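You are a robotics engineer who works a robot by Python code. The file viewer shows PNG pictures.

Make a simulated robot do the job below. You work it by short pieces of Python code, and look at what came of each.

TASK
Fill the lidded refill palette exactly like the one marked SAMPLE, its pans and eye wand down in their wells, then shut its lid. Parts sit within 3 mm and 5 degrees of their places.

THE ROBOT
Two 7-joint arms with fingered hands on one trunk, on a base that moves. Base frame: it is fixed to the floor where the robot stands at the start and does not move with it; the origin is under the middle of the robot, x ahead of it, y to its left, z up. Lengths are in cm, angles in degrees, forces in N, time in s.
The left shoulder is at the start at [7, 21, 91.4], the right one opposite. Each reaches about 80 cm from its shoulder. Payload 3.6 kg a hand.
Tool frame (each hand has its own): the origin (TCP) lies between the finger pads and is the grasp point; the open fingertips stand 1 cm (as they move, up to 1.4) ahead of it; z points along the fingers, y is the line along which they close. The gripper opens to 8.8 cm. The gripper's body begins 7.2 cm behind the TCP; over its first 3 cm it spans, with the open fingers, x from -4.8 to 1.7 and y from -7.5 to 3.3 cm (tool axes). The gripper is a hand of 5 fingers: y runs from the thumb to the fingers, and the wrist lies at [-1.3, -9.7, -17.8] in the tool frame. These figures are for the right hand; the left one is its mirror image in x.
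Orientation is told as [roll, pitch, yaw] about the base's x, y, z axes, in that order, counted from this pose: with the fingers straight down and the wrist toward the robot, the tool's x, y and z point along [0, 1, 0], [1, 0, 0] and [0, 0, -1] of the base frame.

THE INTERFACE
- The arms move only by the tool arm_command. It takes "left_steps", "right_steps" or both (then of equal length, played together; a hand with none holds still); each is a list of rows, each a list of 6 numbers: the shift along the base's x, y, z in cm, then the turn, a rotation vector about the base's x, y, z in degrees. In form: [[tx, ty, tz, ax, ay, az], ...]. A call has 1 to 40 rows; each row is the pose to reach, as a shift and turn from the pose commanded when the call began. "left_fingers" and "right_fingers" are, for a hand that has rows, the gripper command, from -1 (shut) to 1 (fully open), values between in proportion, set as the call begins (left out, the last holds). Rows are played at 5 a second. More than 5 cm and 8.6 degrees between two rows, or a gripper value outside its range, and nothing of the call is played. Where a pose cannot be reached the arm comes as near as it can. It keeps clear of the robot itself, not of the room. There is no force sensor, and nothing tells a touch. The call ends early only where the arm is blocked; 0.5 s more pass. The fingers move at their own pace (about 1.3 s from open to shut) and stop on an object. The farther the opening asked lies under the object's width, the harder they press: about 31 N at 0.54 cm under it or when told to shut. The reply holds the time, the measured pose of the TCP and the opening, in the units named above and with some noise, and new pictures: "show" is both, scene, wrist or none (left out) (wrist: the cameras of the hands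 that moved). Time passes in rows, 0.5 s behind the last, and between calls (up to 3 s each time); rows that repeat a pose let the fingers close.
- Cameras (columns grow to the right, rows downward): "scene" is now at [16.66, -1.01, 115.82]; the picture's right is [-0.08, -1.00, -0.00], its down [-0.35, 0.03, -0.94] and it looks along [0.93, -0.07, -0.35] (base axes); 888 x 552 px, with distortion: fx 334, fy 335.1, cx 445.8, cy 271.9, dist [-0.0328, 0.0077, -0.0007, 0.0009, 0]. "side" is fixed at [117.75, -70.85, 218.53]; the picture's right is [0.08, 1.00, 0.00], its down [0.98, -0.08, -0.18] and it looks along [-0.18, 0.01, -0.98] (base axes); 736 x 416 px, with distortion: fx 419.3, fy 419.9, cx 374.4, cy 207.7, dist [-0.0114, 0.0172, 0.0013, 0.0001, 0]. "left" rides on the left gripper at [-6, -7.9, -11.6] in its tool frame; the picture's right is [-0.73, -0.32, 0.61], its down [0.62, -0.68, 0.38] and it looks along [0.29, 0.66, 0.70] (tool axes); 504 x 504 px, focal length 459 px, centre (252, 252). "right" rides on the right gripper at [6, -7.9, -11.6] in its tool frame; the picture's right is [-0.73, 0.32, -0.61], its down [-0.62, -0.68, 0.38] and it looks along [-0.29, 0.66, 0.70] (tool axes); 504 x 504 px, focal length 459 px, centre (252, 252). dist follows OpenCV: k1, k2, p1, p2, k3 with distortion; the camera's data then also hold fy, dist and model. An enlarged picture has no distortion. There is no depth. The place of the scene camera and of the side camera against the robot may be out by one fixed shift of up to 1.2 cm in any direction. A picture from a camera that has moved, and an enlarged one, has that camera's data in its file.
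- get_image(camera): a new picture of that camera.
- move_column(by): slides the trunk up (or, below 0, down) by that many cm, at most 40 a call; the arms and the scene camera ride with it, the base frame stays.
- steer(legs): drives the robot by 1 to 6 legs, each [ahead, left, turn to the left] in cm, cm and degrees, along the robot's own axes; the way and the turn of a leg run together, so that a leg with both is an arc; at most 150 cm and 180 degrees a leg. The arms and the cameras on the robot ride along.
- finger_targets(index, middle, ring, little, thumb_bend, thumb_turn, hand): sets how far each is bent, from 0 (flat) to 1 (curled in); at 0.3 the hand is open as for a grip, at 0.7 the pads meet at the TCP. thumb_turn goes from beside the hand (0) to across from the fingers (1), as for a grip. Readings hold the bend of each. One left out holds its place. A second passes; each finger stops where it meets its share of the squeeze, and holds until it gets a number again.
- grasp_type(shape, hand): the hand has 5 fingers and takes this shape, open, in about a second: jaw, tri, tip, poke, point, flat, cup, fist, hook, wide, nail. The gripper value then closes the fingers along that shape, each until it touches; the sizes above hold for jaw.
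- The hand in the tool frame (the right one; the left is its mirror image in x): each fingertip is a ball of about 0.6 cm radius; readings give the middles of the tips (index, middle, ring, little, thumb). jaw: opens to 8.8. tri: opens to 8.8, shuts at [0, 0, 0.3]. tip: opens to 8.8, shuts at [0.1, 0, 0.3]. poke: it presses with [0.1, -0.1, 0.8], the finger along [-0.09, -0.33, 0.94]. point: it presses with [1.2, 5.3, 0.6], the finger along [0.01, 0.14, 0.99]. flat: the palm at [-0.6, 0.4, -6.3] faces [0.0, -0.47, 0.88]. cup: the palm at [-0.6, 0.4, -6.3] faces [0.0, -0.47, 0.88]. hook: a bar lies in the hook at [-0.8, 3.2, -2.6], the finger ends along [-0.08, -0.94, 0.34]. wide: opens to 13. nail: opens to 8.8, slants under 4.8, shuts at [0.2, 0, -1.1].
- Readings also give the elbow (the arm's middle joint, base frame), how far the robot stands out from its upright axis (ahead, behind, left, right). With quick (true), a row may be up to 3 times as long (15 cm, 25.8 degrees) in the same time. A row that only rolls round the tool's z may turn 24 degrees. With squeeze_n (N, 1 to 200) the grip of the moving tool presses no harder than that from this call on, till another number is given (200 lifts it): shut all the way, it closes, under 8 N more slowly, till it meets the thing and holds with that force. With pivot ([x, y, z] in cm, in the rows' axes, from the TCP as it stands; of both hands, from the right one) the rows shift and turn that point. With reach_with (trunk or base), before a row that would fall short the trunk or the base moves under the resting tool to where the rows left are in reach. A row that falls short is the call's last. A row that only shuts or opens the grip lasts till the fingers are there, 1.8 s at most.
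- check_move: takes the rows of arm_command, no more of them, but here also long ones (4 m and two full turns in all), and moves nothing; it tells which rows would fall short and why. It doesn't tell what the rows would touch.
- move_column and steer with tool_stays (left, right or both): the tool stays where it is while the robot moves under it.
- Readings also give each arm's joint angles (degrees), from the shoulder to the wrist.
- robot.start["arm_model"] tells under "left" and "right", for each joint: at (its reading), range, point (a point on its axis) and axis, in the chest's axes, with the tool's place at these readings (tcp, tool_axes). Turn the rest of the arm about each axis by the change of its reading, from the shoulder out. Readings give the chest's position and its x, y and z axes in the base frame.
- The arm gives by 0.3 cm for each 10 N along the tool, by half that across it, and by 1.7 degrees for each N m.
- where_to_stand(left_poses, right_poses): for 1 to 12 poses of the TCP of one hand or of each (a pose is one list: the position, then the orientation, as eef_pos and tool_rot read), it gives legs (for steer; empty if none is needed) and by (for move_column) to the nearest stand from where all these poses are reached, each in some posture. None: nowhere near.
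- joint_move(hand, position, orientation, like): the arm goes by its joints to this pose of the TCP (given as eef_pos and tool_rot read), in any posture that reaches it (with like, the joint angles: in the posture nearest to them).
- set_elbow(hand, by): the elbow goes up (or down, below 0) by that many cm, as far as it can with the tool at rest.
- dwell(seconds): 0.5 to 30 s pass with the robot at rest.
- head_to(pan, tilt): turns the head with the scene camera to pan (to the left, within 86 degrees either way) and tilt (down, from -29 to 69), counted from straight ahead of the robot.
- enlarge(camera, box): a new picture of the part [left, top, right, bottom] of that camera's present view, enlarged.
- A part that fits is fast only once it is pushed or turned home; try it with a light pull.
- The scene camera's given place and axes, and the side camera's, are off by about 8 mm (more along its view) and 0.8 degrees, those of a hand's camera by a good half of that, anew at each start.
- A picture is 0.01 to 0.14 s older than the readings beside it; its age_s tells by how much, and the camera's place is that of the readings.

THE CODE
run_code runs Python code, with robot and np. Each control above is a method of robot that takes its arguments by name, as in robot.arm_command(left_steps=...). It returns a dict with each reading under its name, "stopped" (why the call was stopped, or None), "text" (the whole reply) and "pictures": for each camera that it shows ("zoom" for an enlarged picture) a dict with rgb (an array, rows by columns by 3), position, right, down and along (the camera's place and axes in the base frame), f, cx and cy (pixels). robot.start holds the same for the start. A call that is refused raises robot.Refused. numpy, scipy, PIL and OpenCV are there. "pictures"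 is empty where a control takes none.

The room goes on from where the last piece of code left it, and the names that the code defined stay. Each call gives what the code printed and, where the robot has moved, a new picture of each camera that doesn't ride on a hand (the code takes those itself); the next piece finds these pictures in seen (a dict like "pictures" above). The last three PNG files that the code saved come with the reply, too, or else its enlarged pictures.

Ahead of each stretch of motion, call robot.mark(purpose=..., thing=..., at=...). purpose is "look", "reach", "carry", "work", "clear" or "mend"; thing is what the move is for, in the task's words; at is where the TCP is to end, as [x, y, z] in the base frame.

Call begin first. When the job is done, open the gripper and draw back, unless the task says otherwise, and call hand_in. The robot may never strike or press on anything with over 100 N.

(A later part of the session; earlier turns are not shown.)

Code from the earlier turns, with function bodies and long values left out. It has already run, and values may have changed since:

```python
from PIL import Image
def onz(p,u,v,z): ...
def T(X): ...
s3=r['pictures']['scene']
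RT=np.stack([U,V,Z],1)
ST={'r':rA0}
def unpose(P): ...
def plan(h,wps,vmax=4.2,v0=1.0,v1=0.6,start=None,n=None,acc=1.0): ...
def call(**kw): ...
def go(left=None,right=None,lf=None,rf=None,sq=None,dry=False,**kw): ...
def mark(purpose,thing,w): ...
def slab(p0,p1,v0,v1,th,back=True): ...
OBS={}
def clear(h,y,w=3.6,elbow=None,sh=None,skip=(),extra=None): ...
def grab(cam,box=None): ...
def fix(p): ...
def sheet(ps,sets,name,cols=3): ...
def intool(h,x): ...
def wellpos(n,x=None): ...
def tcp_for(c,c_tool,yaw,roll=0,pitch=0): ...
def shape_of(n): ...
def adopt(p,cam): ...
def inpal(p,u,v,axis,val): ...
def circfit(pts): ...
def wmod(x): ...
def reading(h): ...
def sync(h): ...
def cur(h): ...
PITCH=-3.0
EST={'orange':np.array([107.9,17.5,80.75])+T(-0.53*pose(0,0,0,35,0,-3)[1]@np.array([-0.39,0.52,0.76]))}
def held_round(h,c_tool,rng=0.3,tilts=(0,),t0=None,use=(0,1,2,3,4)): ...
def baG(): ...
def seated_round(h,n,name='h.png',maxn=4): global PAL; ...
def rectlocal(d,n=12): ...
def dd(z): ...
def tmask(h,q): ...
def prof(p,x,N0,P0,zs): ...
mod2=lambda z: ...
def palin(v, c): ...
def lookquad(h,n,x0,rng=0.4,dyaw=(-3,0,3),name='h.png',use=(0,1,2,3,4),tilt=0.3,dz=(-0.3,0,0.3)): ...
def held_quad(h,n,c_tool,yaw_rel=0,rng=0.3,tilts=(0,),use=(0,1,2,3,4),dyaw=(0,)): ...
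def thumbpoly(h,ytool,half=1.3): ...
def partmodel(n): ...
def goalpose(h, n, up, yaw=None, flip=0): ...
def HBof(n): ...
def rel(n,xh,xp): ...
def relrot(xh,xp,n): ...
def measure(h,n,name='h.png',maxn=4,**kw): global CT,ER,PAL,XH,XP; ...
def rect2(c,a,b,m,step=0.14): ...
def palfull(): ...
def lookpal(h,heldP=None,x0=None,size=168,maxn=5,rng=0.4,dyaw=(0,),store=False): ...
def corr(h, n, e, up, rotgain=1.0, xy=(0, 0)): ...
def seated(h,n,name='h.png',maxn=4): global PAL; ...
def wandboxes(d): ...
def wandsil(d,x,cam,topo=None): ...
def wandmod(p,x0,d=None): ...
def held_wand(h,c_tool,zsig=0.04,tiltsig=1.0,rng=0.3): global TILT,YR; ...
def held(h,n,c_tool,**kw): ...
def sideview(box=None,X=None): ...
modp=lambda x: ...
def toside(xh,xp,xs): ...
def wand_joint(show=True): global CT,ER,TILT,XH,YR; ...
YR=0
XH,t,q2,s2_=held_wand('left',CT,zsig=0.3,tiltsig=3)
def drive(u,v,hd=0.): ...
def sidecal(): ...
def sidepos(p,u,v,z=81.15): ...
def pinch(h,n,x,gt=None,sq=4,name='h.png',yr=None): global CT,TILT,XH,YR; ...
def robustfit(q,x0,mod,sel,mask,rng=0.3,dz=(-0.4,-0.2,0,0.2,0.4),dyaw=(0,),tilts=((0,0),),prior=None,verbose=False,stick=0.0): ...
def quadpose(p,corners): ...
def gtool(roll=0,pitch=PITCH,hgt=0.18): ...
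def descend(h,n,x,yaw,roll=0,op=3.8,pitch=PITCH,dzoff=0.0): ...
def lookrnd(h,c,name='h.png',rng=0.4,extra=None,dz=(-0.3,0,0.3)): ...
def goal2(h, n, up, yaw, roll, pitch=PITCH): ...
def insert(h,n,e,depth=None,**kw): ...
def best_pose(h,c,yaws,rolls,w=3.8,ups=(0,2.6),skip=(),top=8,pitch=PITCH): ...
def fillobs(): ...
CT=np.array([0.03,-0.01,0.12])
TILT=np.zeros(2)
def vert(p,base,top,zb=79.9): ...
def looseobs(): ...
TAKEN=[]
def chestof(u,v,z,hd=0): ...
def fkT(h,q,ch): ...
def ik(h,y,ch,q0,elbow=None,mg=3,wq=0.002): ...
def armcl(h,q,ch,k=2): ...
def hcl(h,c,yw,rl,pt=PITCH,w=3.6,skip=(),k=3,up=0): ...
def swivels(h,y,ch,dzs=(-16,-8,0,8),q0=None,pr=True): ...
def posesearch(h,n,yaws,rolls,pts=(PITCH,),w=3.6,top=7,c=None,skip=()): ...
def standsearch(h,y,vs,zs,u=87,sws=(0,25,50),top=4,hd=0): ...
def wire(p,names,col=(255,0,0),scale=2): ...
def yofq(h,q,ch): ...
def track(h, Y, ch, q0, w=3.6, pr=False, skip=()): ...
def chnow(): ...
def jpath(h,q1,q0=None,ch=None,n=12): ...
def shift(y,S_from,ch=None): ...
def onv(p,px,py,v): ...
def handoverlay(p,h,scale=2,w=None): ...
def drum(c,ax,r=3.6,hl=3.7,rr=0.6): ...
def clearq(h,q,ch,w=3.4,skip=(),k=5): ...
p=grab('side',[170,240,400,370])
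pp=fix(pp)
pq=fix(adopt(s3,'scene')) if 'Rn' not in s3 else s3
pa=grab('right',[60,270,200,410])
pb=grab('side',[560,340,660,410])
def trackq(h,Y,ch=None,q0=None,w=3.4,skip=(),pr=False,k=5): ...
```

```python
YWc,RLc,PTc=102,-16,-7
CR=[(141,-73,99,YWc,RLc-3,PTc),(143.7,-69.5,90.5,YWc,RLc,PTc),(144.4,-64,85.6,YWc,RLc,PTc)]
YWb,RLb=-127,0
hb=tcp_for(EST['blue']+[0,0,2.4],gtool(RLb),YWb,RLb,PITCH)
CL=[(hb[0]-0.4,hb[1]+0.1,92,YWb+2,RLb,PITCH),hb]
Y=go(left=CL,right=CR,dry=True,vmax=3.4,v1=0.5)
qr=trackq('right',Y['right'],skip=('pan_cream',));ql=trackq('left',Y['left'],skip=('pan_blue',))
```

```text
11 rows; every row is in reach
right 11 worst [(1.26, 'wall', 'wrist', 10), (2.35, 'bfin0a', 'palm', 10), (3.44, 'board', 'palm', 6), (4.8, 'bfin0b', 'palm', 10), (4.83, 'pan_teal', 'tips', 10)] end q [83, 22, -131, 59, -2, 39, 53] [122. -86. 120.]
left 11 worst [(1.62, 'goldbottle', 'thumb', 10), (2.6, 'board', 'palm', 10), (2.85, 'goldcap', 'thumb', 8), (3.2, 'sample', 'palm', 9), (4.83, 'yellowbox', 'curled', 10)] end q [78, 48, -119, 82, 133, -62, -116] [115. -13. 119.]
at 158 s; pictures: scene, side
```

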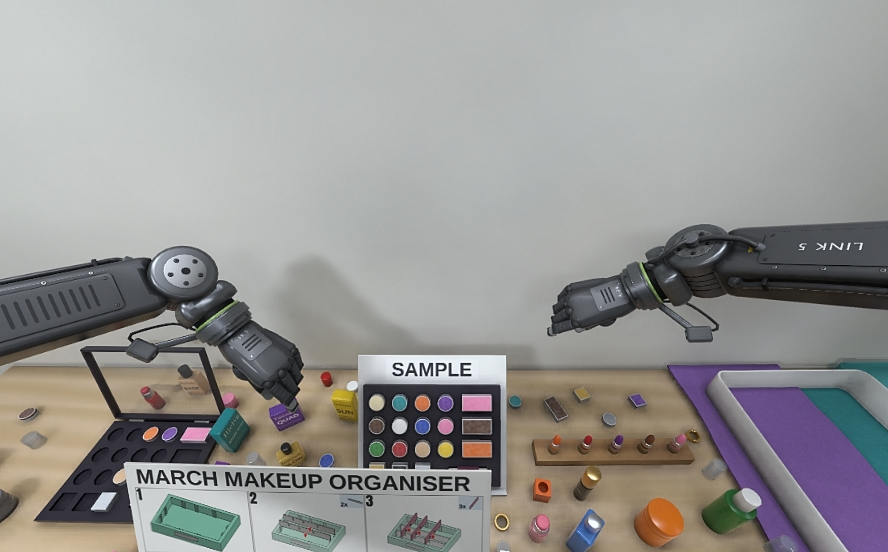

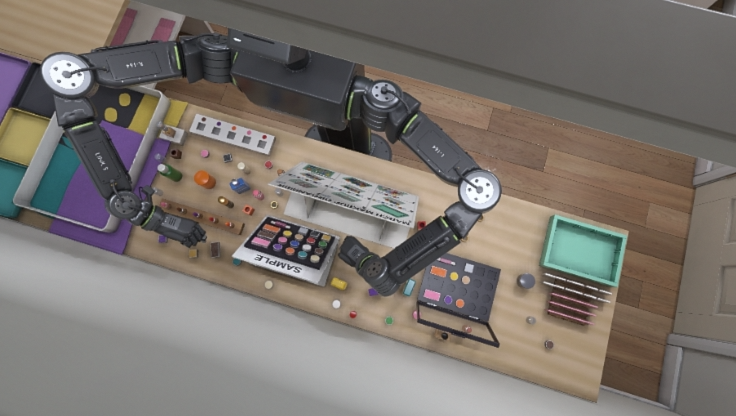

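```python
CR[-1]=(144.2,-64,85.6,YWc,RLc,PTc)
mark('reach','cream round pan (right hand) and blue round pan (left hand)',CR[-1])
go(left=CL,right=CR,vmax=3.4,v1=0.5)
xb,q,s_=lookrnd('left',EST['blue'],name='z1.png')
xc,q,s_=lookrnd('right',EST['cream'],name='z0.png',dz=(-0.2,0,0.2))
pa=grab('side',[150,200,330,302]);wire(pa,['board','bfin0a'],scale=1.5).save('s0.png')
for h,n in(('left','blue'),('right','cream')): print(clearq(h,np.array(ST['r'][h+'_joint angles']),chnow(),skip=('pan_'+n,)))
```

```text
left [ 127.95  -32.23   83.9  -126.85    0.     -3.18] w 3.42 elbow [114.89 -12.82 118.95] q [77.0, 48.7, -117.0, 82.4, 131.9, -61.7, -115.8]
right [144.24 -64.23  85.56 101.79 -15.97  -7.06] w 3.59 elbow [121.53 -87.45 118.78] q [79.6, 26.2, -121.8, 61.2, -16.7, 38.2, 61.2]
t 161.2 chest [ 86.87 -54.93 125.32] stopped None
round [127.88 -31.96  81.31  -0.    -0.36  -0.04] (154, 152, 0.28)
round [144.43 -56.21  81.17  -0.     0.45  -0.02] (185, 165, 0.42)
[(1.49, 'goldbottle', 'thumb'), (2.7, 'board', 'palm'), (2.77, 'goldcap', 'thumb'), (3.26, 'sample', 'palm'), (5.01, 'yellowbox', 'curled')]
[(2.05, 'bfin0a', 'palm'), (2.09, 'wall', 'wrist'), (3.86, 'board', 'palm'), (4.4, 'bfin0b', 'palm'), (4.59, 'pan_teal', 'tips')]
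at 161 s; pictures: scene, side, z1.png, z0.png, s0.png
```

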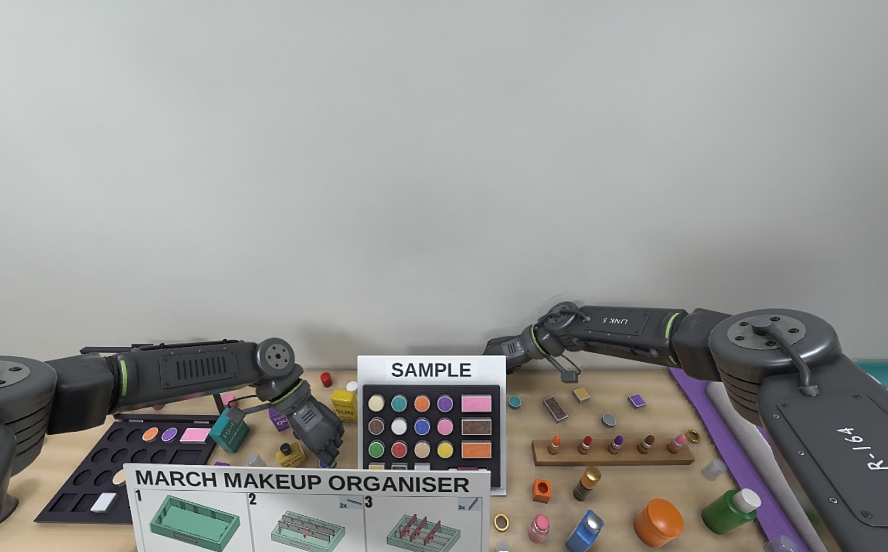

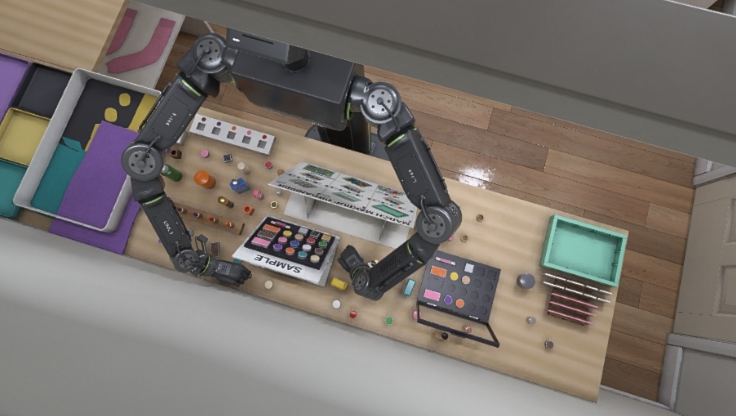

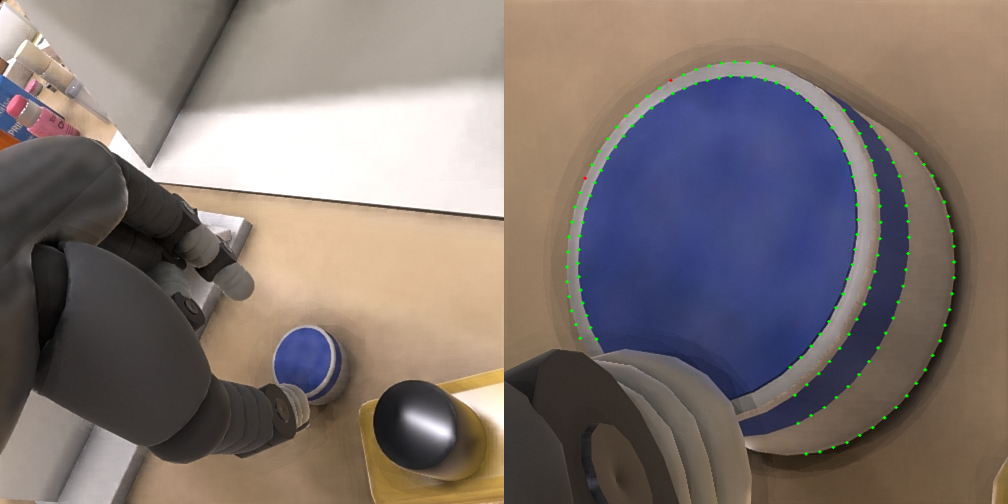

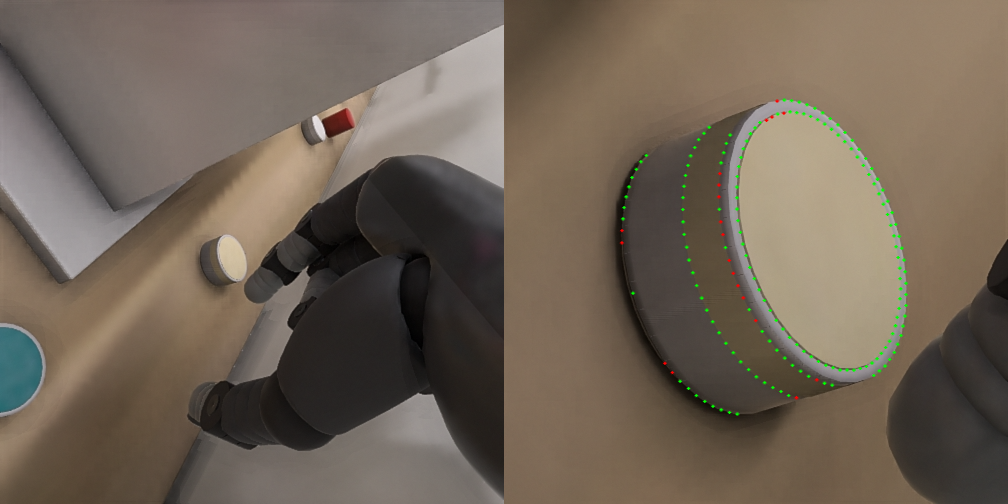

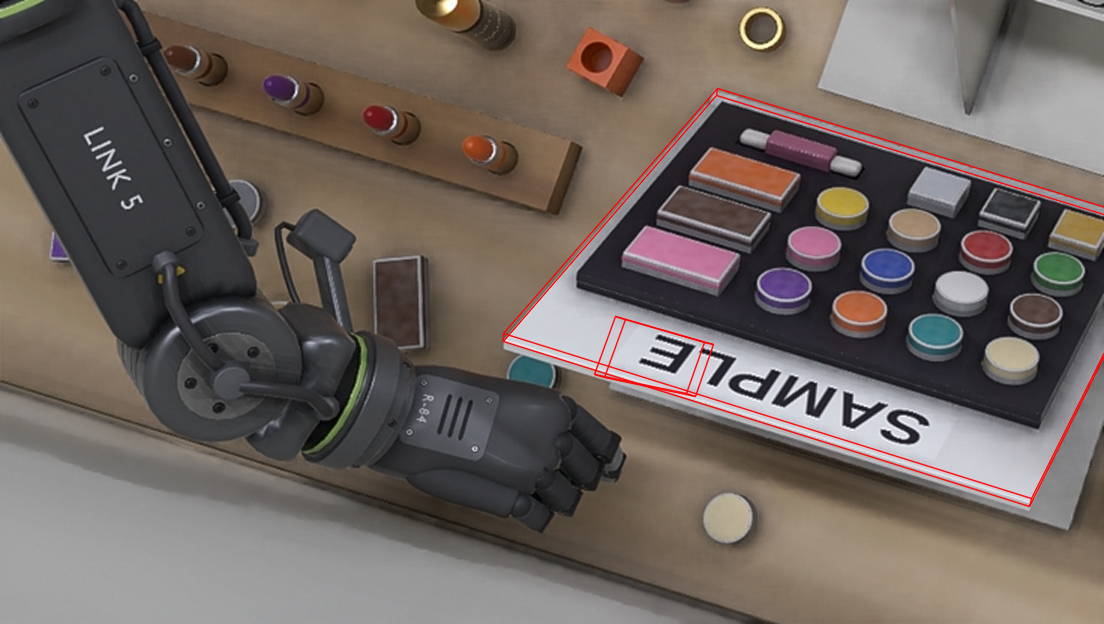

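```python
pr_=grab('right');fb=T(onz(pr_,116,210,80.3));print('fin foot',fb,'top',onv(pr_,503,26,fb[1]),'sbase corner',T(onz(pr_,70,281,80.2)))
OBS['board']=slab((122.8,80.5),(138.75,99.2),-38.9,-65.0,0.5)
EST['cream'][:3]=xc[:3]
for (YWc,RLc,PTc) in ((102,-16,-7),(103,-15,-6),(104,-15,-5),(102,-14,-5),(105,-16,-4)):
    yc=np.array(tcp_for(xc,gtool(RLc,PTc),YWc,RLc,PTc))
    CR=[tuple(yc+[0,-3.2,2.7,0,0,0]),tuple(yc+[0,-0.7,1.8,0,0,0]),tuple(yc+[0,-0.1,0.9,0,0,0]),tuple(yc)]
    print(YWc,RLc,PTc);Y=plan('right',CR,vmax=1.8,v0=0.8,v1=0.4);q=trackq('right',Y,skip=('pan_cream',))
print([ (round(min(a[0] for a in clear('right',y,3.6) if a[1]=='pan_cream'),2)) for y in Y[2:]])
```

```text
fin foot [138.98 -60.61  80.3 ] top [139.07 -60.61  95.27] sbase corner [140.04 -64.51  80.2 ]
102 -16 -7
right 8 worst [(1.17, 'bfin0a', 'palm', 2), (1.32, 'board', 'wrist', 7), (1.66, 'wall', 'wrist', 7), (3.63, 'sbase', 'tips', 7), (3.64, 'table', 'curled', 7)] end q [72, 12, -120, 47, -16, 37, 61] [122. -80. 115.]
103 -15 -6
right 8 worst [(1.26, 'wall', 'wrist', 7), (1.27, 'bfin0a', 'palm', 2), (1.55, 'board', 'fore', 7), (3.59, 'sbase', 'tips', 7), (3.63, 'table', 'curled', 7)] end q [72, 11, -121, 45, -16, 40, 62] [122. -79. 115.]
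104 -15 -5
right 8 worst [(1.17, 'wall', 'wrist', 7), (1.24, 'bfin0a', 'palm', 2), (1.42, 'board', 'fore', 7), (3.54, 'sbase', 'tips', 7), (3.63, 'table', 'curled', 7)] end q [73, 10, -122, 44, -17, 40, 63] [122. -79. 115.]
102 -14 -5
right 8 worst [(1.28, 'wall', 'wrist', 7), (1.32, 'board', 'fore', 7), (1.33, 'bfin0a', 'palm', 1), (3.62, 'sbase', 'tips', 7), (3.63, 'table', 'curled', 7)] end q [73, 10, -123, 45, -16, 39, 65] [122. -79. 115.]
105 -16 -4
right 8 worst [(1.1, 'bfin0a', 'palm', 2), (1.21, 'board', 'fore', 7), (1.4, 'wall', 'wrist', 7), (3.46, 'sbase', 'index', 7), (3.64, 'table', 'curled', 7)] end q [73, 10, -122, 45, -17, 39, 62] [122. -79. 115.]
[2.74, 2.18, 1.76, 0.99, 0.28, 0.24]
at 161 s; pictures: none, as the robot has not moved
```

```python
YWc,RLc,PTc=103,-15.5,-6
gtc=gtool(RLc,PTc);yc=np.array(tcp_for(xc,gtc,YWc,RLc,PTc))
CR=[tuple(yc+[0,-3.2,2.8,0,0,0]),tuple(yc+[0,-0.6,2.0,0,0,0]),tuple(yc+[0,-0.05,1.1,0,0,0]),tuple(yc+[0,0,0.05,0,0,0])]
gtb=gtool(0);yb=np.array(tcp_for(xb,gtb,-129,0,PITCH))
mark('reach','cream round pan (right hand) and blue round pan (left hand)',yc)
go(left=[tuple(yb)],right=CR,vmax=1.8,v0=0.8,v1=0.35,acc=0.6)
xb,q,s_=lookrnd('left',xb,name='z1.png',rng=0.25);print(intool('left',xb)[0],gtb)
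xc,q,s_=lookrnd('right',xc,name='z0.png',rng=0.25,dz=(-0.2,0,0.2));print(intool('right',xc)[0],gtc)
pa=grab('side',[180,225,310,298]);Image.fromarray(pa['rgb']).save('s0.png')
for h,n in(('left','blue'),('right','cream')): print(clearq(h,np.array(ST['r'][h+'_joint angles']),chnow(),skip=('pan_'+n,)))
```

```text
left [ 127.78  -31.78   81.7  -129.15    0.07   -2.79] w 3.42 elbow [115.8  -13.97 117.85] q [75.0, 46.1, -118.3, 78.1, 132.9, -61.7, -120.3]
right [144.22 -55.99  81.56 103.21 -15.52  -6.05] w 3.59 elbow [122.1  -80.07 115.08] q [73.0, 11.9, -120.9, 47.6, -17.0, 37.5, 62.9]
t 163.9 chest [ 86.88 -54.88 125.27] stopped None
round [127.73 -31.88  81.3   -0.    -0.31  -0.09] (178, 169, 0.31)
[0.03 0.09 0.4 ] [ 0.   -0.01  0.32]
round [144.36 -56.07  81.15   0.     0.41   0.02] (146, 116, 0.49)
[-0.01 -0.15  0.42] [-0.05 -0.    0.33]
[(1.17, 'goldbottle', 'thumb'), (2.03, 'goldcap', 'thumb'), (2.69, 'board', 'palm'), (3.57, 'sample', 'palm'), (3.58, 'table', 'curled')]
[(1.07, 'board', 'wrist'), (1.37, 'bfin0a', 'palm'), (1.76, 'wall', 'wrist'), (3.37, 'sbase', 'tips'), (3.84, 'table', 'curled')]
at 164 s; pictures: scene, side, z1.png, z0.png, s0.png
```

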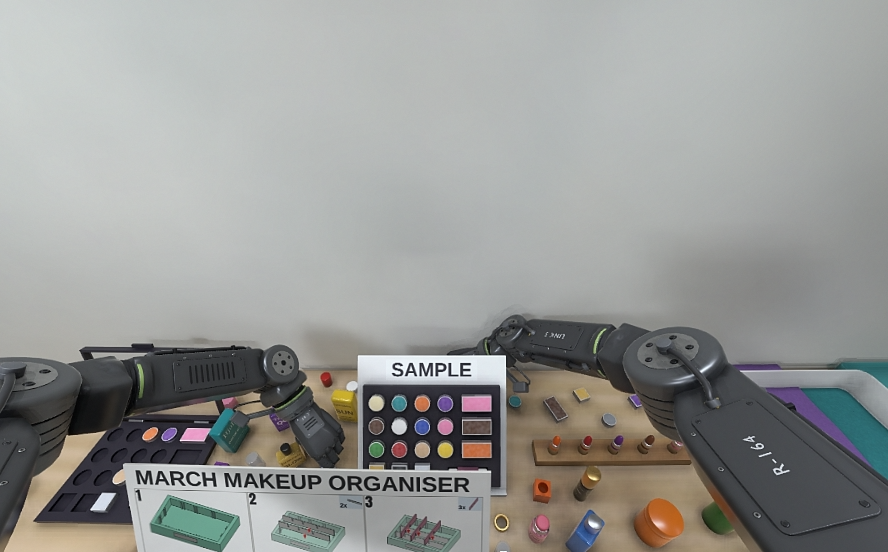

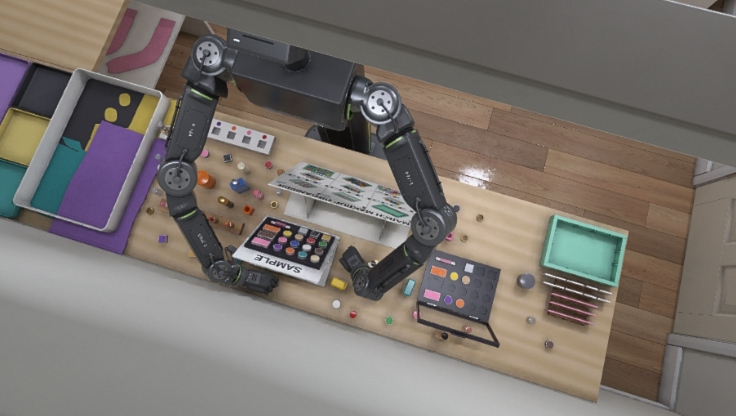

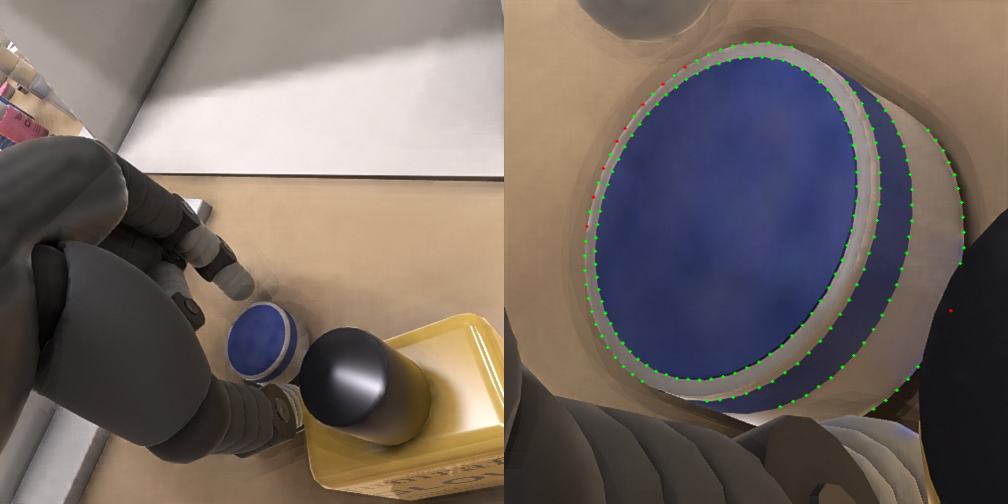

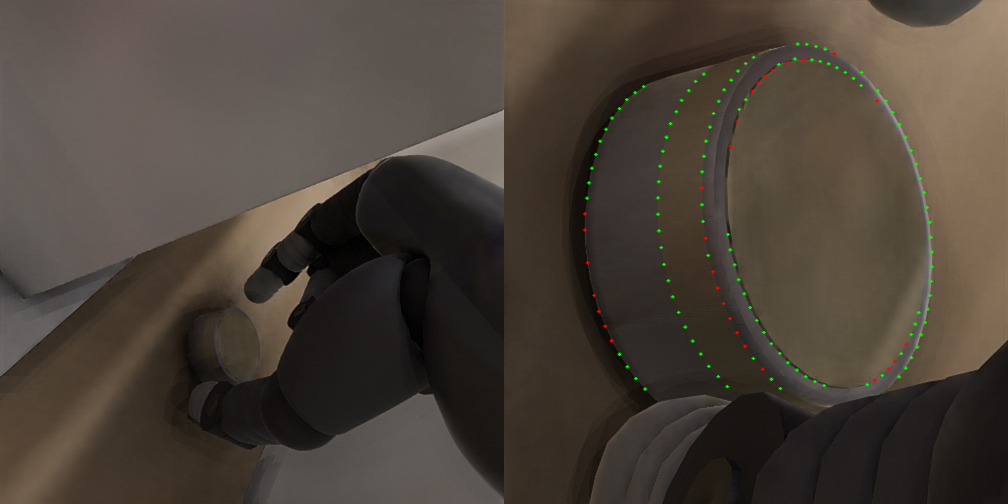

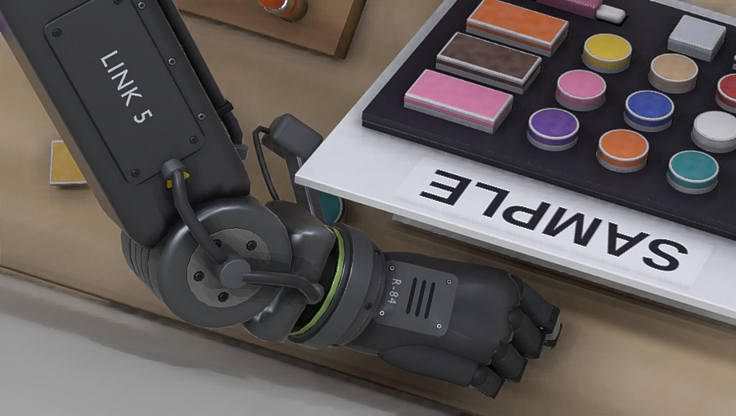

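```python
HS={}
def save(h): HS[h]=(CT.copy(),YR,np.array(TILT).copy(),np.array(XH).copy())
def use(h):
    global CT,YR,TILT,XH
    CT,YR,TILT,XH=HS[h];CT=CT.copy();TILT=np.zeros(2)
def pinch2(spec,sq=4):
    # spec: {hand:(name,x,gt[,yr])}
    global XH,CT,YR,TILT
    a={'squeeze_n':sq}
    for h,s in spec.items():
        pos,R=cur(h);d=T(R@(intool(h,s[1])[0]-s[2]));d=np.where(abs(d)<0.04,0,d);print(h,'shift',d)
        a[h+'_steps']=[np.r_[RT@d,0,0,0].round(3).tolist()]*5;a[h+'_fingers']=-1
    r=call(**a);ims=[];sets=[]
    for h,s in spec.items():
        n,x,gt=s[:3];print(h,unpose(cur(h)),'w',r[h+'_width'],'tips',r[h+'_fingertips'][0],r[h+'_fingertips'][4])
        YR=x[3]-unpose(cur(h))[3] if shape_of(n)!='round' else 0.;TILT=np.zeros(2)
        if len(s)>3: YR=s[3]
        XH,t,q2,s2_=held(h,n,gt+[0,0,-0.03],dz=(-0.2,-0.1,0,0.1,0.2));CT=t[0].copy();save(h);ims+=[grab(h),q2];sets+=[[],s2_]
    sheet(ims,sets,'h.png',cols=2)
mark('reach','cream round pan (right hand) and blue round pan (left hand)',yc)
pinch2({'left':('blue',xb,gtb),'right':('cream',xc,gtc+[0,0,0.02])})
```

```text
left shift [-0.04 -0.1  -0.08]
right shift [ 0.   -0.15 -0.1 ]
left [ 127.72  -32.05   81.55 -129.15    0.1    -2.92] w 1.96 tips [-0.01, 1.53, 0.4] [-0.01, -1.86, 0.27]
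held [ 127.71  -31.94   81.23 -129.15    0.31   -0.52] (120, 111, 0.31) tool [-0.07 -0.09  0.31] yaw in hand 0.0
right [144.17 -56.33  81.45 103.17 -15.46  -6.02] w 2.12 tips [0.0, 1.57, 0.43] [-0.02, -1.77, 0.23]
held [144.32 -56.45  81.32 103.17  -0.     1.52] (112, 95, 0.46) tool [-0.08 -0.17  0.14] yaw in hand 0.0
at 166 s; pictures: scene, side, h.png
```

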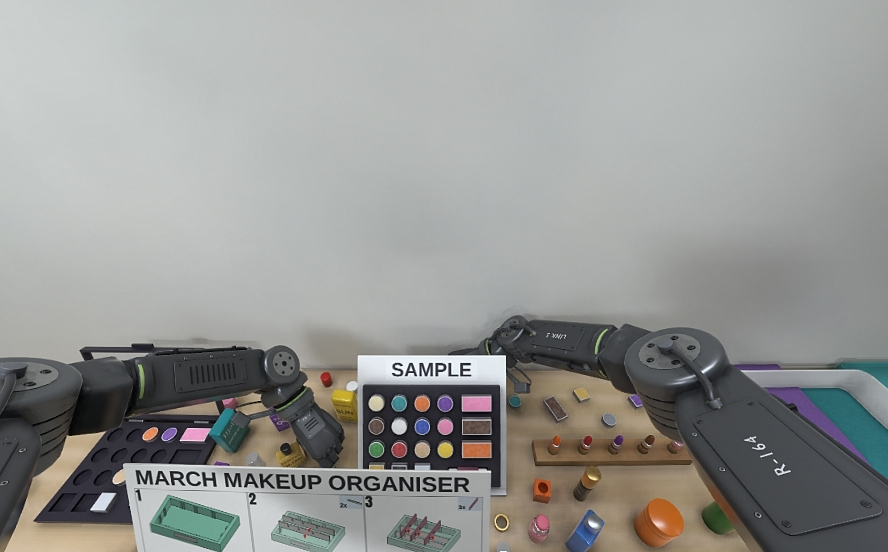

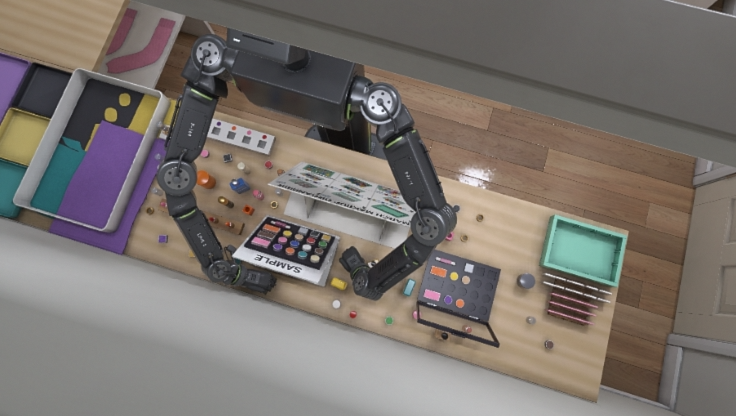

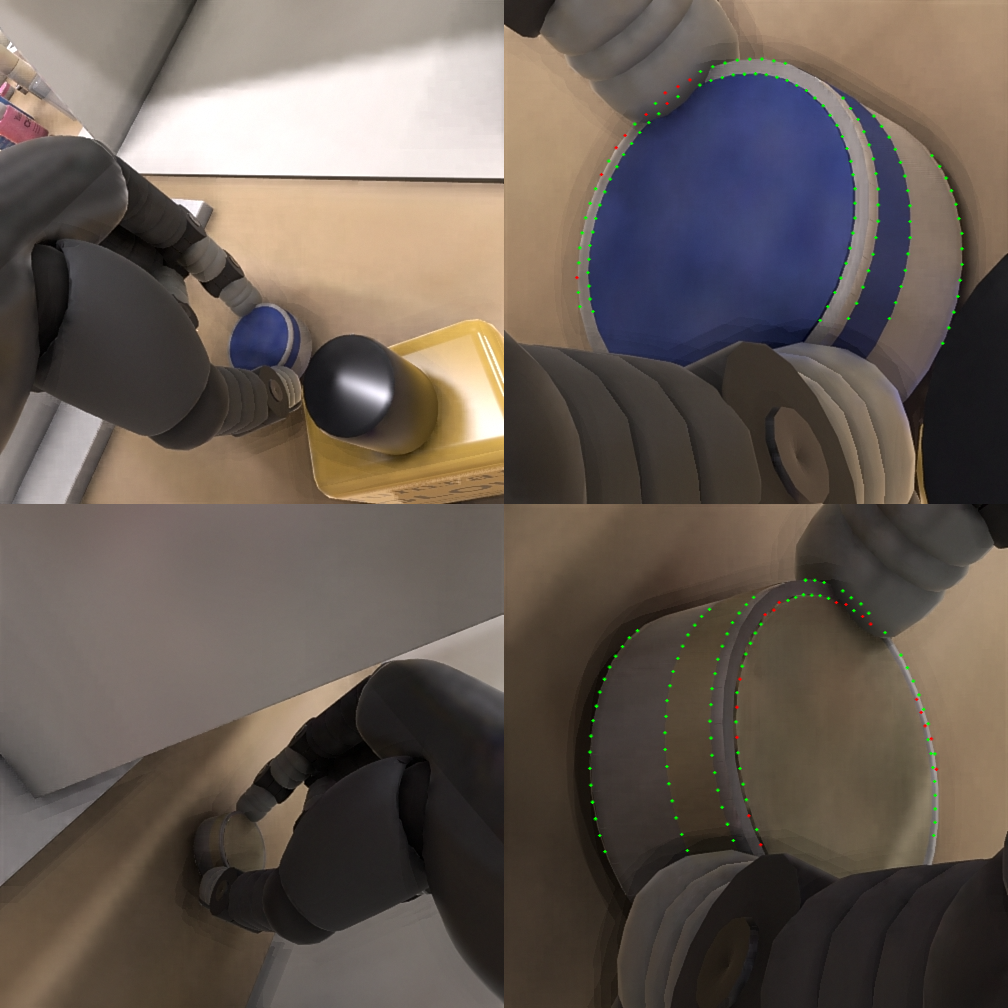

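```python
TAKEN+=['cream','blue'];looseobs()
yr_=unpose(cur('right'));yl_=unpose(cur('left'))
WR=[tuple(yr_+[0,-0.5,0.9,0,0,0]),tuple(yr_+[0,-3,2.2,0,0,0]),(144.2,-64,85.6,103,-15.5,-6),(143.3,-69.5,90.5,102,-16,-6),(139,-71,99,92,-16,-6),(133,-65,104,72,-15.5,-6),(131,-57,105,60,-15.5,-6)]
WL=[tuple(yl_+[0,0,3,0,0,0]),tuple(yl_+[-0.3,0,9,0,0,0]),(127,-31,99,-110,0,-3),(126.5,-29,104,-60,0,-3)]
Y=go(left=WL,right=WR,dry=True,v0=0.6,vmax=3.8,acc=0.6)
qr=trackq('right',Y['right'],w=2.1);ql=trackq('left',Y['left'],w=2.0)
S1=chestof(84,3,125.3)
use('right');gr=goal2('right','cream',0.9,60,-15.5,-6);Yr=plan('right',[(gr[0]-1,gr[1]-1.5,90,60,-15.5,-6),gr],start=np.array(shift(WR[-1],chnow(),S1)));trackq('right',Yr,S1,qr,w=2.1)
use('left');gl=goal2('left','blue',0.9,-45,0);Yl=plan('left',[(gl[0]-1,gl[1]+3,90,-45,0,-3),gl],start=np.array(shift(WL[-1],chnow(),S1)));trackq('left',Yl,S1,ql,w=2.1)
```

```text
20 rows; right hand would fall short: row 17, 18, 19, 20 (row 17: joint 6, 7 at its end (1 is at the shoulder); short by 1.9 cm and 3.0 degrees; another posture of the arm reaches the last pose; with reach_with the robot looks for a place from which the rows are in reach)
12 [134.6 -67.6 103.   78.4 -15.6  -6. ] [125, 45, -146, 118, -64, 8, 140] 0.01 [(4.73, 'board', 'tips'), (6.47, 'sample', 'tips'), (7.54, 'bfin0a', 'tips')]
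13 [133.3 -65.6 103.8  73.3 -15.5  -6. ] [127, 43, -146, 121, -88, 8, 171] 1.02 [(6.05, 'board', 'tips'), (6.81, 'sample', 'tips'), (7.73, 'bfin0a', 'tips')]
14 [132.4 -63.5 104.4  68.9 -15.5  -6. ] [129, 38, -146, 121, -81, 7, 171] 2.66 [(6.86, 'board', 'tips'), (7.49, 'sample', 'tips'), (8.05, 'bfin0a', 'tips')]
15 [131.8 -61.5 104.7  65.7 -15.5  -6. ] [130, 33, -146, 120, -74, 6, 171] 3.87 [(7.38, 'board', 'tips'), (7.74, 'sample', 'tips'), (8.52, 'bfin0a', 'tips')]
16 [131.4 -59.8 104.9  63.3 -15.5  -6. ] [131, 28, -146, 119, -68, 5, 171] 4.67 [(7.7, 'board', 'tips'), (8.15, 'sample', 'tips'), (9.0, 'palette', 'tips')]
17 [131.2 -58.5 105.   61.7 -15.5  -6. ] [132, 24, -146, 118, -63, 5, 171] 5.17 [(7.9, 'board', 'tips'), (8.42, 'sample', 'tips'), (9.0, 'palette', 'tips')]
18 [131.1 -57.5 105.   60.6 -15.5  -6. ] [132, 21, -146, 117, -60, 4, 171] 5.46 [(8.02, 'board', 'tips'), (8.58, 'sample', 'tips'), (9.0, 'palette', 'tips')]
19 [131.  -57.  105.   60.  -15.5  -6. ] [133, 20, -146, 117, -58, 4, 171] 5.61 [(8.08, 'board', 'tips'), (8.66, 'sample', 'tips'), (9.0, 'palette', 'tips')]
right 20 worst [(1.11, 'bfin0a', 'palm', 3), (1.5, 'wall', 'wrist', 4), (1.59, 'board', 'wrist', 0), (3.73, 'sbase', 'tips', 0), (3.94, 'bfin0b', 'palm', 3)] end q [133, 20, -146, 117, -58, 4, 171] [117. -85. 143.]
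left 20 worst [(1.71, 'goldbottle', 'thumb', 0), (2.35, 'board', 'palm', 0), (2.55, 'goldcap', 'thumb', 0), (3.18, 'sample', 'palm', 0), (4.06, 'table', 'curled', 0)] end q [110, 87, -118, 126, 104, -46, -30] [ 98.  -3. 125.]
0 [128.5   1.5 104.4  60.  -15.5  -6. ] [131, 18, -146, 116, -57, 3, 171] 5.73 [(9.0, 'palette', 'tips'), (9.0, 'table', 'tips'), (11.16, 'lidT', 'tips')]
1 [128.7   2.7 103.2  60.  -15.5  -6. ] [130, 15, -146, 114, -55, 2, 171] 5.89 [(9.0, 'palette', 'tips'), (9.0, 'table', 'tips'), (10.21, 'lidT', 'tips')]
2 [129.    4.5 101.3  60.  -15.5  -6. ] [128, 6, -146, 124, 10, -31, 112] 0.0 [(9.0, 'palette', 'tips'), (9.0, 'table', 'tips'), (9.87, 'lidT', 'tips')]
right 11 worst [(1.78, 'lidL', 'curled', 10), (2.61, 'lidwin', 'curled', 10), (3.62, 'palette', 'curled', 10), (4.4, 'lipstick', 'curled', 10), (4.71, 'in_orange', 'tips', 10)] end q [92, -8, -146, 89, 6, -34, 107] [121. -12. 124.]
left 13 worst [(1.54, 'in_tan', 'tips', 12), (1.57, 'in_orange', 'tips', 12), (2.31, 'in_purple', 'tips', 12), (3.58, 'palette', 'curled', 12), (4.05, 'in_yellow', 'tips', 12)] end q [65, 33, -107, 106, 23, -40, 60] [115.  39. 113.]
at 166 s; pictures: scene, side
```

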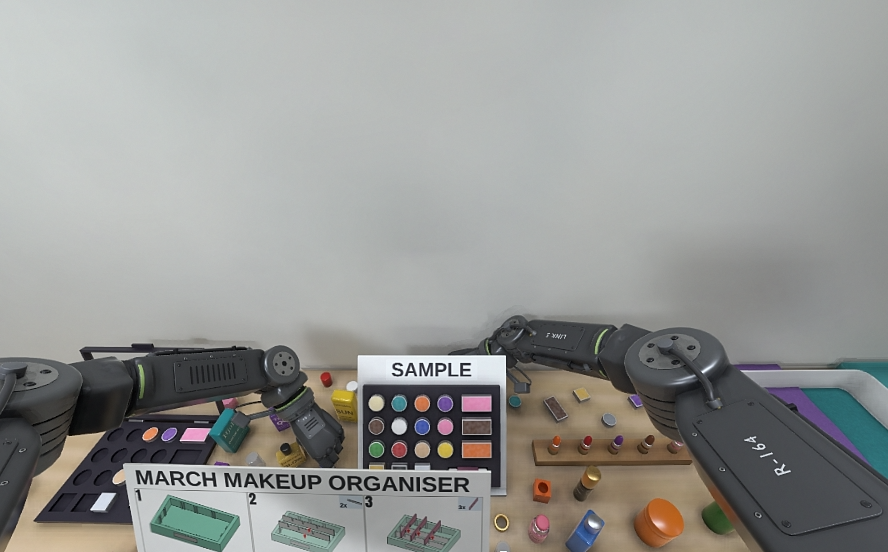

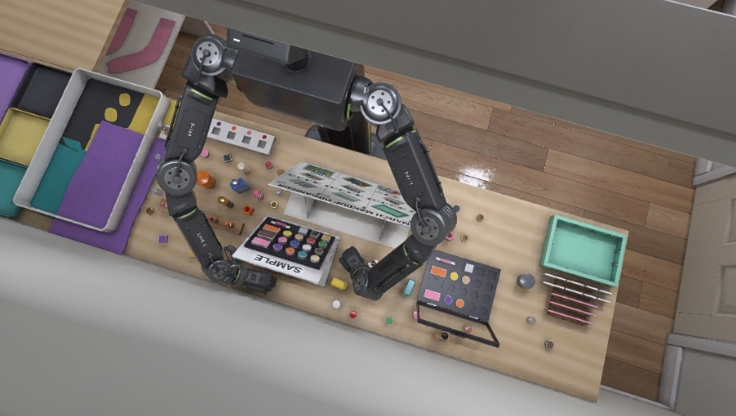

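```python
use('right')
for S in ((84,3,125.3),(84,10,125.3)):
  S1=chestof(*S)
  for yw in (0,15,30,45,60,80):
    g=goal2('right','cream',-0.3,yw,-15.5,-6);q,er=ik('right',g,S1,np.array([80,10,-125,85,10,-40,100.]));print(S,yw,round(er,2),q.round(0).astype(int).tolist(),clearq('right',q,S1,3.4,k=3))
```

```text
(84, 3, 125.3) 0 0.0 [73, -15, -126, 70, 40, -78, 105] [(1.12, 'lidL', 'index'), (1.39, 'lidwin', 'tips'), (2.42, 'palette', 'curled')]
(84, 3, 125.3) 15 0.0 [72, -8, -123, 78, 29, -72, 97] [(0.99, 'lidL', 'index'), (1.48, 'lidwin', 'tips'), (2.42, 'palette', 'curled')]
(84, 3, 125.3) 30 0.0 [76, -4, -127, 84, 24, -61, 93] [(1.0, 'lidL', 'tips'), (1.72, 'lidwin', 'tips'), (2.42, 'palette', 'curled')]
(84, 3, 125.3) 45 0.0 [80, -2, -132, 87, 18, -49, 90] [(1.15, 'lidL', 'tips'), (2.06, 'lidwin', 'curled'), (2.42, 'palette', 'curled')]
(84, 3, 125.3) 60 0.0 [83, 0, -136, 87, 10, -35, 88] [(1.47, 'lidL', 'curled'), (2.29, 'lidwin', 'curled'), (2.42, 'palette', 'curled')]
(84, 3, 125.3) 80 0.0 [84, 3, -137, 83, -4, -15, 86] [(1.76, 'lidL', 'curled'), (2.42, 'palette', 'curled'), (2.48, 'lidwin', 'curled')]
(84, 10, 125.3) 0 0.0 [78, -4, -129, 85, 37, -78, 111] [(1.12, 'lidL', 'index'), (1.39, 'lidwin', 'tips'), (2.42, 'palette', 'curled')]
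(84, 10, 125.3) 15 0.0 [76, 3, -127, 91, 25, -72, 101] [(0.99, 'lidL', 'index'), (1.48, 'lidwin', 'tips'), (2.42, 'palette', 'curled')]
(84, 10, 125.3) 30 0.0 [79, 6, -131, 95, 18, -61, 97] [(1.0, 'lidL', 'tips'), (1.72, 'lidwin', 'tips'), (2.42, 'palette', 'curled')]
(84, 10, 125.3) 45 0.0 [82, 9, -134, 96, 10, -48, 93] [(1.15, 'lidL', 'tips'), (2.06, 'lidwin', 'curled'), (2.42, 'palette', 'curled')]
(84, 10, 125.3) 60 0.0 [84, 12, -137, 96, 1, -34, 89] [(1.47, 'lidL', 'curled'), (2.29, 'lidwin', 'curled'), (2.42, 'palette', 'curled')]
(84, 10, 125.3) 80 0.0 [84, 16, -135, 91, -11, -14, 83] [(1.76, 'lidL', 'curled'), (2.42, 'palette', 'curled'), (2.48, 'lidwin', 'curled')]
at 166 s; pictures: none, as the robot has not moved
```

```python
ch=chnow()
WR0=[tuple(yr_+[0,-0.5,0.9,0,0,0]),tuple(yr_+[0.1,-3,2.0,0,0,0]),(144.2,-64,85.4,103,-15.5,-6),(143.3,-69.5,90.5,102,-16,-6),(140.5,-72,97,100,-16,-6)]
q1=trackq('right',plan('right',WR0,v0=0.6),w=2.1)
PR=(131,-60,104,50,-15.5,-6)
q2,er=ik('right',PR,ch,np.array([110,25,-128,115,10,-45,85.]));print(q2,er)
J=jpath('right',q2,q1,n=6);print(J.round(0))
WR=WR0+[tuple(y) for y in J[1:-1]]+[PR]
Y=go(left=WL,right=WR,dry=True,v0=0.6,vmax=4,acc=0.6)
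qr=trackq('right',Y['right'],w=2.1,pr=True)
```

```text
right 11 worst [(1.29, 'bfin0a', 'palm', 2), (1.43, 'wall', 'wrist', 2), (1.58, 'board', 'wrist', 0), (3.73, 'sbase', 'tips', 0), (4.1, 'bfin0b', 'palm', 3)] end q [101, 45, -130, 87, -23, 39, 71] [117. -96. 128.]
[ 123.2    29.22 -136.56  132.87   30.87  -41.98   82.04] 0.0006213430444883616
[[141. -72.  97. 100. -16.  -6.]
 [141. -66. 100.  93. -19. -12.]
 [140. -62. 103.  86. -19. -16.]
 [139. -59. 104.  77. -16. -18.]
 [137. -57. 105.  67. -14. -17.]
 [134. -58. 105.  58. -13. -12.]
 [131. -60. 104.  50. -16.  -6.]]
22 rows; every row is in reach
0 [144.2 -56.6  82.  103.2 -15.5  -6. ] [73, 13, -121, 48, -17, 38, 63] 0.0 [(1.51, 'bfin0a', 'palm'), (1.54, 'wall', 'wrist'), (1.6, 'board', 'wrist')]
1 [144.2 -57.4  82.7 103.2 -15.5  -6. ] [75, 14, -121, 50, -17, 38, 63] 0.0 [(1.44, 'bfin0a', 'palm'), (1.54, 'wall', 'wrist'), (1.91, 'board', 'flange')]
2 [144.3 -58.9  83.3 103.2 -15.5  -6. ] [76, 17, -121, 52, -17, 39, 63] 0.0 [(1.35, 'bfin0a', 'palm'), (1.44, 'wall', 'wrist'), (2.33, 'board', 'flange')]
3 [144.3 -61.   84.1 103.1 -15.5  -6. ] [77, 20, -121, 55, -17, 39, 62] 0.0 [(1.15, 'bfin0a', 'palm'), (1.43, 'wall', 'wrist'), (3.27, 'board', 'flange')]
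4 [144.2 -63.6  85.2 103.  -15.5  -6. ] [79, 24, -122, 58, -18, 40, 62] 0.0 [(1.48, 'wall', 'wrist'), (1.92, 'bfin0a', 'palm'), (4.07, 'board', 'palm')]
5 [144.  -66.4  87.1 102.7 -15.7  -6. ] [82, 29, -122, 63, -18, 41, 62] 0.0 [(1.81, 'wall', 'wrist'), (3.52, 'board', 'palm'), (3.94, 'bfin0a', 'index')]
6 [143.5 -69.   89.7 102.2 -16.   -6. ] [86, 35, -124, 69, -19, 41, 63] 0.0 [(2.59, 'wall', 'wrist'), (3.07, 'board', 'palm'), (5.89, 'bfin0a', 'index')]
7 [142.3 -70.7  92.8 101.5 -16.   -6. ] [92, 40, -126, 77, -21, 40, 66] 0.0 [(3.6, 'board', 'index'), (3.81, 'wall', 'curled'), (6.99, 'bfin0a', 'curled')]
8 [140.7 -71.9  96.  100.5 -16.   -6. ] [99, 45, -129, 85, -22, 39, 70] 0.0 [(3.79, 'board', 'curled'), (5.37, 'wall', 'curled'), (8.01, 'bfin0a', 'curled')]
9 [140.7 -69.9  98.6  97.6 -17.3  -8.1] [102, 45, -129, 90, -22, 34, 74] 0.0 [(2.77, 'board', 'index'), (5.4, 'wall', 'curled'), (7.08, 'bfin0a', 'tips')]
10 [140.9 -66.4  99.9  94.  -18.7 -11.6] [103, 44, -128, 94, -20, 27, 77] 0.0 [(1.45, 'board', 'tips'), (4.8, 'bfin0a', 'tips'), (5.21, 'wall', 'curled')]
11 [140.6 -63.2 101.7  88.9 -18.7 -15. ] [105, 43, -128, 99, -17, 18, 82] 0.0 [(1.95, 'board', 'tips'), (5.02, 'bfin0a', 'tips'), (5.4, 'wall', 'curled')]
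12 [139.9 -60.4 103.2  82.8 -18.1 -17.2] [108, 40, -131, 105, -14, 7, 87] 0.0 [(2.78, 'board', 'tips'), (5.44, 'bfin0a', 'tips'), (6.01, 'wall', 'curled')]
13 [138.8 -58.6 104.2  76.1 -16.3 -18.1] [113, 37, -134, 110, -9, -3, 91] 0.0 [(3.6, 'board', 'tips'), (6.31, 'bfin0a', 'tips'), (7.04, 'wall', 'curled')]
14 [137.4 -57.5 104.7  69.5 -14.6 -17.2] [118, 33, -138, 116, -3, -12, 94] 0.0 [(4.47, 'board', 'tips'), (6.97, 'bfin0a', 'tips'), (7.54, 'sample', 'tips')]
15 [135.9 -57.5 104.7  64.  -13.8 -15.5] [122, 30, -141, 121, 3, -19, 96] 0.0 [(5.28, 'board', 'tips'), (7.03, 'sample', 'tips'), (7.08, 'bfin0a', 'tips')]
16 [134.6 -57.8 104.6  59.7 -13.5 -13.2] [125, 27, -143, 124, 8, -25, 98] 0.0 [(5.79, 'board', 'tips'), (6.32, 'card', 'cam'), (6.73, 'sample', 'tips')]
17 [133.5 -58.1 104.5  56.3 -13.6 -11. ] [127, 24, -144, 127, 13, -29, 99] 0.0 [(5.67, 'card', 'cam'), (6.25, 'board', 'tips'), (6.67, 'sample', 'tips')]
18 [132.5 -58.7 104.3  53.7 -14.1  -9.2] [129, 22, -145, 129, 16, -32, 100] 0.0 [(5.24, 'card', 'cam'), (6.69, 'board', 'tips'), (6.74, 'sample', 'tips')]
19 [131.8 -59.3 104.2  51.9 -14.7  -7.7] [130, 21, -146, 131, 19, -34, 100] 0.0 [(4.97, 'card', 'cam'), (6.86, 'sample', 'tips'), (7.08, 'board', 'tips')]
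20 [131.3 -59.7 104.1  50.7 -15.2  -6.6] [131, 20, -146, 132, 20, -35, 101] 0.0 [(4.83, 'card', 'cam'), (6.84, 'sample', 'tips'), (7.35, 'board', 'tips')]
21 [131.  -60.  104.   50.  -15.5  -6. ] [132, 20, -146, 133, 21, -36, 100] 0.0 [(4.76, 'card', 'cam'), (6.8, 'sample', 'tips'), (7.5, 'board', 'tips')]
right 22 worst [(1.15, 'bfin0a', 'palm', 3), (1.43, 'wall', 'wrist', 3), (1.45, 'board', 'tips', 10), (3.74, 'sbase', 'tips', 0), (4.0, 'bfin0b', 'palm', 3)] end q [132, 20, -146, 133, 21, -36, 100] [117. -85. 143.]
at 166 s; pictures: scene, side
```

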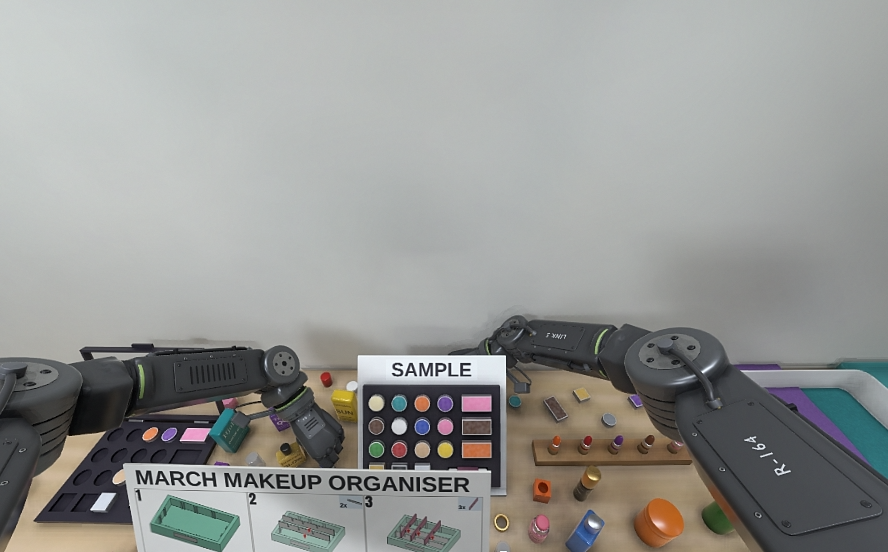

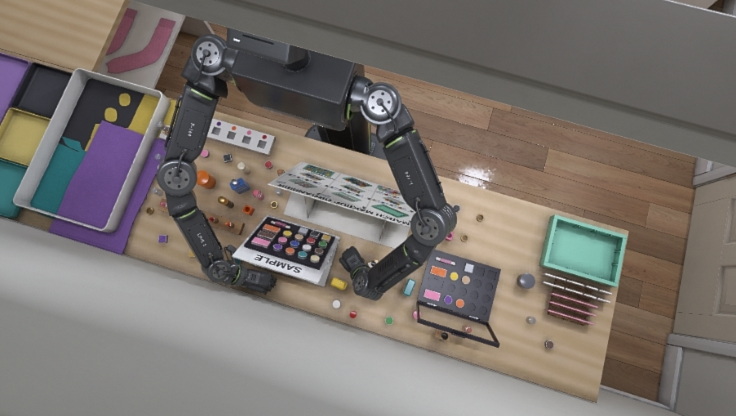

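```python
WR0[-1]=(140.5,-72.5,101,100,-16,-6)
q1=trackq('right',plan('right',WR0,v0=0.6),w=2.1)
PR=(133,-61,106,50,-15.5,-6)
q2,er=ik('right',PR,ch,np.array([115,25,-130,120,15,-45,85.]))
J=jpath('right',q2,q1,n=6)
WR=WR0+[tuple(y) for y in J[1:-1]]+[PR]
Y=go(left=WL,right=WR,dry=True,v0=0.6,vmax=4,acc=0.6)
qr=trackq('right',Y['right'],w=2.1);trackq('right',Y['right'][9:],q0=q1,w=2.1)
if qr[5]<-15:
    mark('carry','cream round pan (right hand) and blue round pan (left hand)',wellpos('cream')+[0,0,2])
    r=go(left=WL,right=WR,v0=0.6,vmax=4,acc=0.6)
    sheet([grab('left'),grab('right')],[[],[]],'h.png')
```

```text
right 12 worst [(1.28, 'bfin0a', 'palm', 2), (1.43, 'wall', 'wrist', 2), (1.58, 'board', 'wrist', 0), (3.73, 'sbase', 'tips', 0), (4.1, 'table', 'curled', 0)] end q [107, 47, -131, 89, -24, 42, 75] [116. -97. 130.]
23 rows; every row is in reach
right 23 worst [(1.15, 'bfin0a', 'palm', 3), (1.43, 'wall', 'wrist', 3), (1.6, 'board', 'wrist', 0), (3.74, 'sbase', 'tips', 0), (4.0, 'bfin0b', 'palm', 3)] end q [134, 23, -146, 130, 28, -31, 93] [116. -86. 144.]
right 14 worst [(4.57, 'board', 'tips', 2), (5.24, 'wall', 'curled', 2), (7.43, 'card', 'cam', 13), (8.06, 'bfin0a', 'tips', 2), (8.42, 'sample', 'tips', 13)] end q [134, 23, -146, 130, 28, -31, 93] [116. -86. 144.]
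left [126.63 -29.14 104.12 -60.24  -0.37  -2.95] w 1.95 elbow [ 97.87  -3.5  125.16] q [109.9, 87.3, -118.3, 125.8, 105.1, -46.4, -30.4]
right [133.18 -61.06 105.95  50.14 -15.44  -5.74] w 1.81 elbow [116.03 -85.81 144.15] q [135.3, 21.2, -147.1, 130.0, 26.6, -30.0, 95.0]
t 171.5 chest [ 86.82 -54.89 125.23] stopped None
at 172 s; pictures: scene, side, h.png
```

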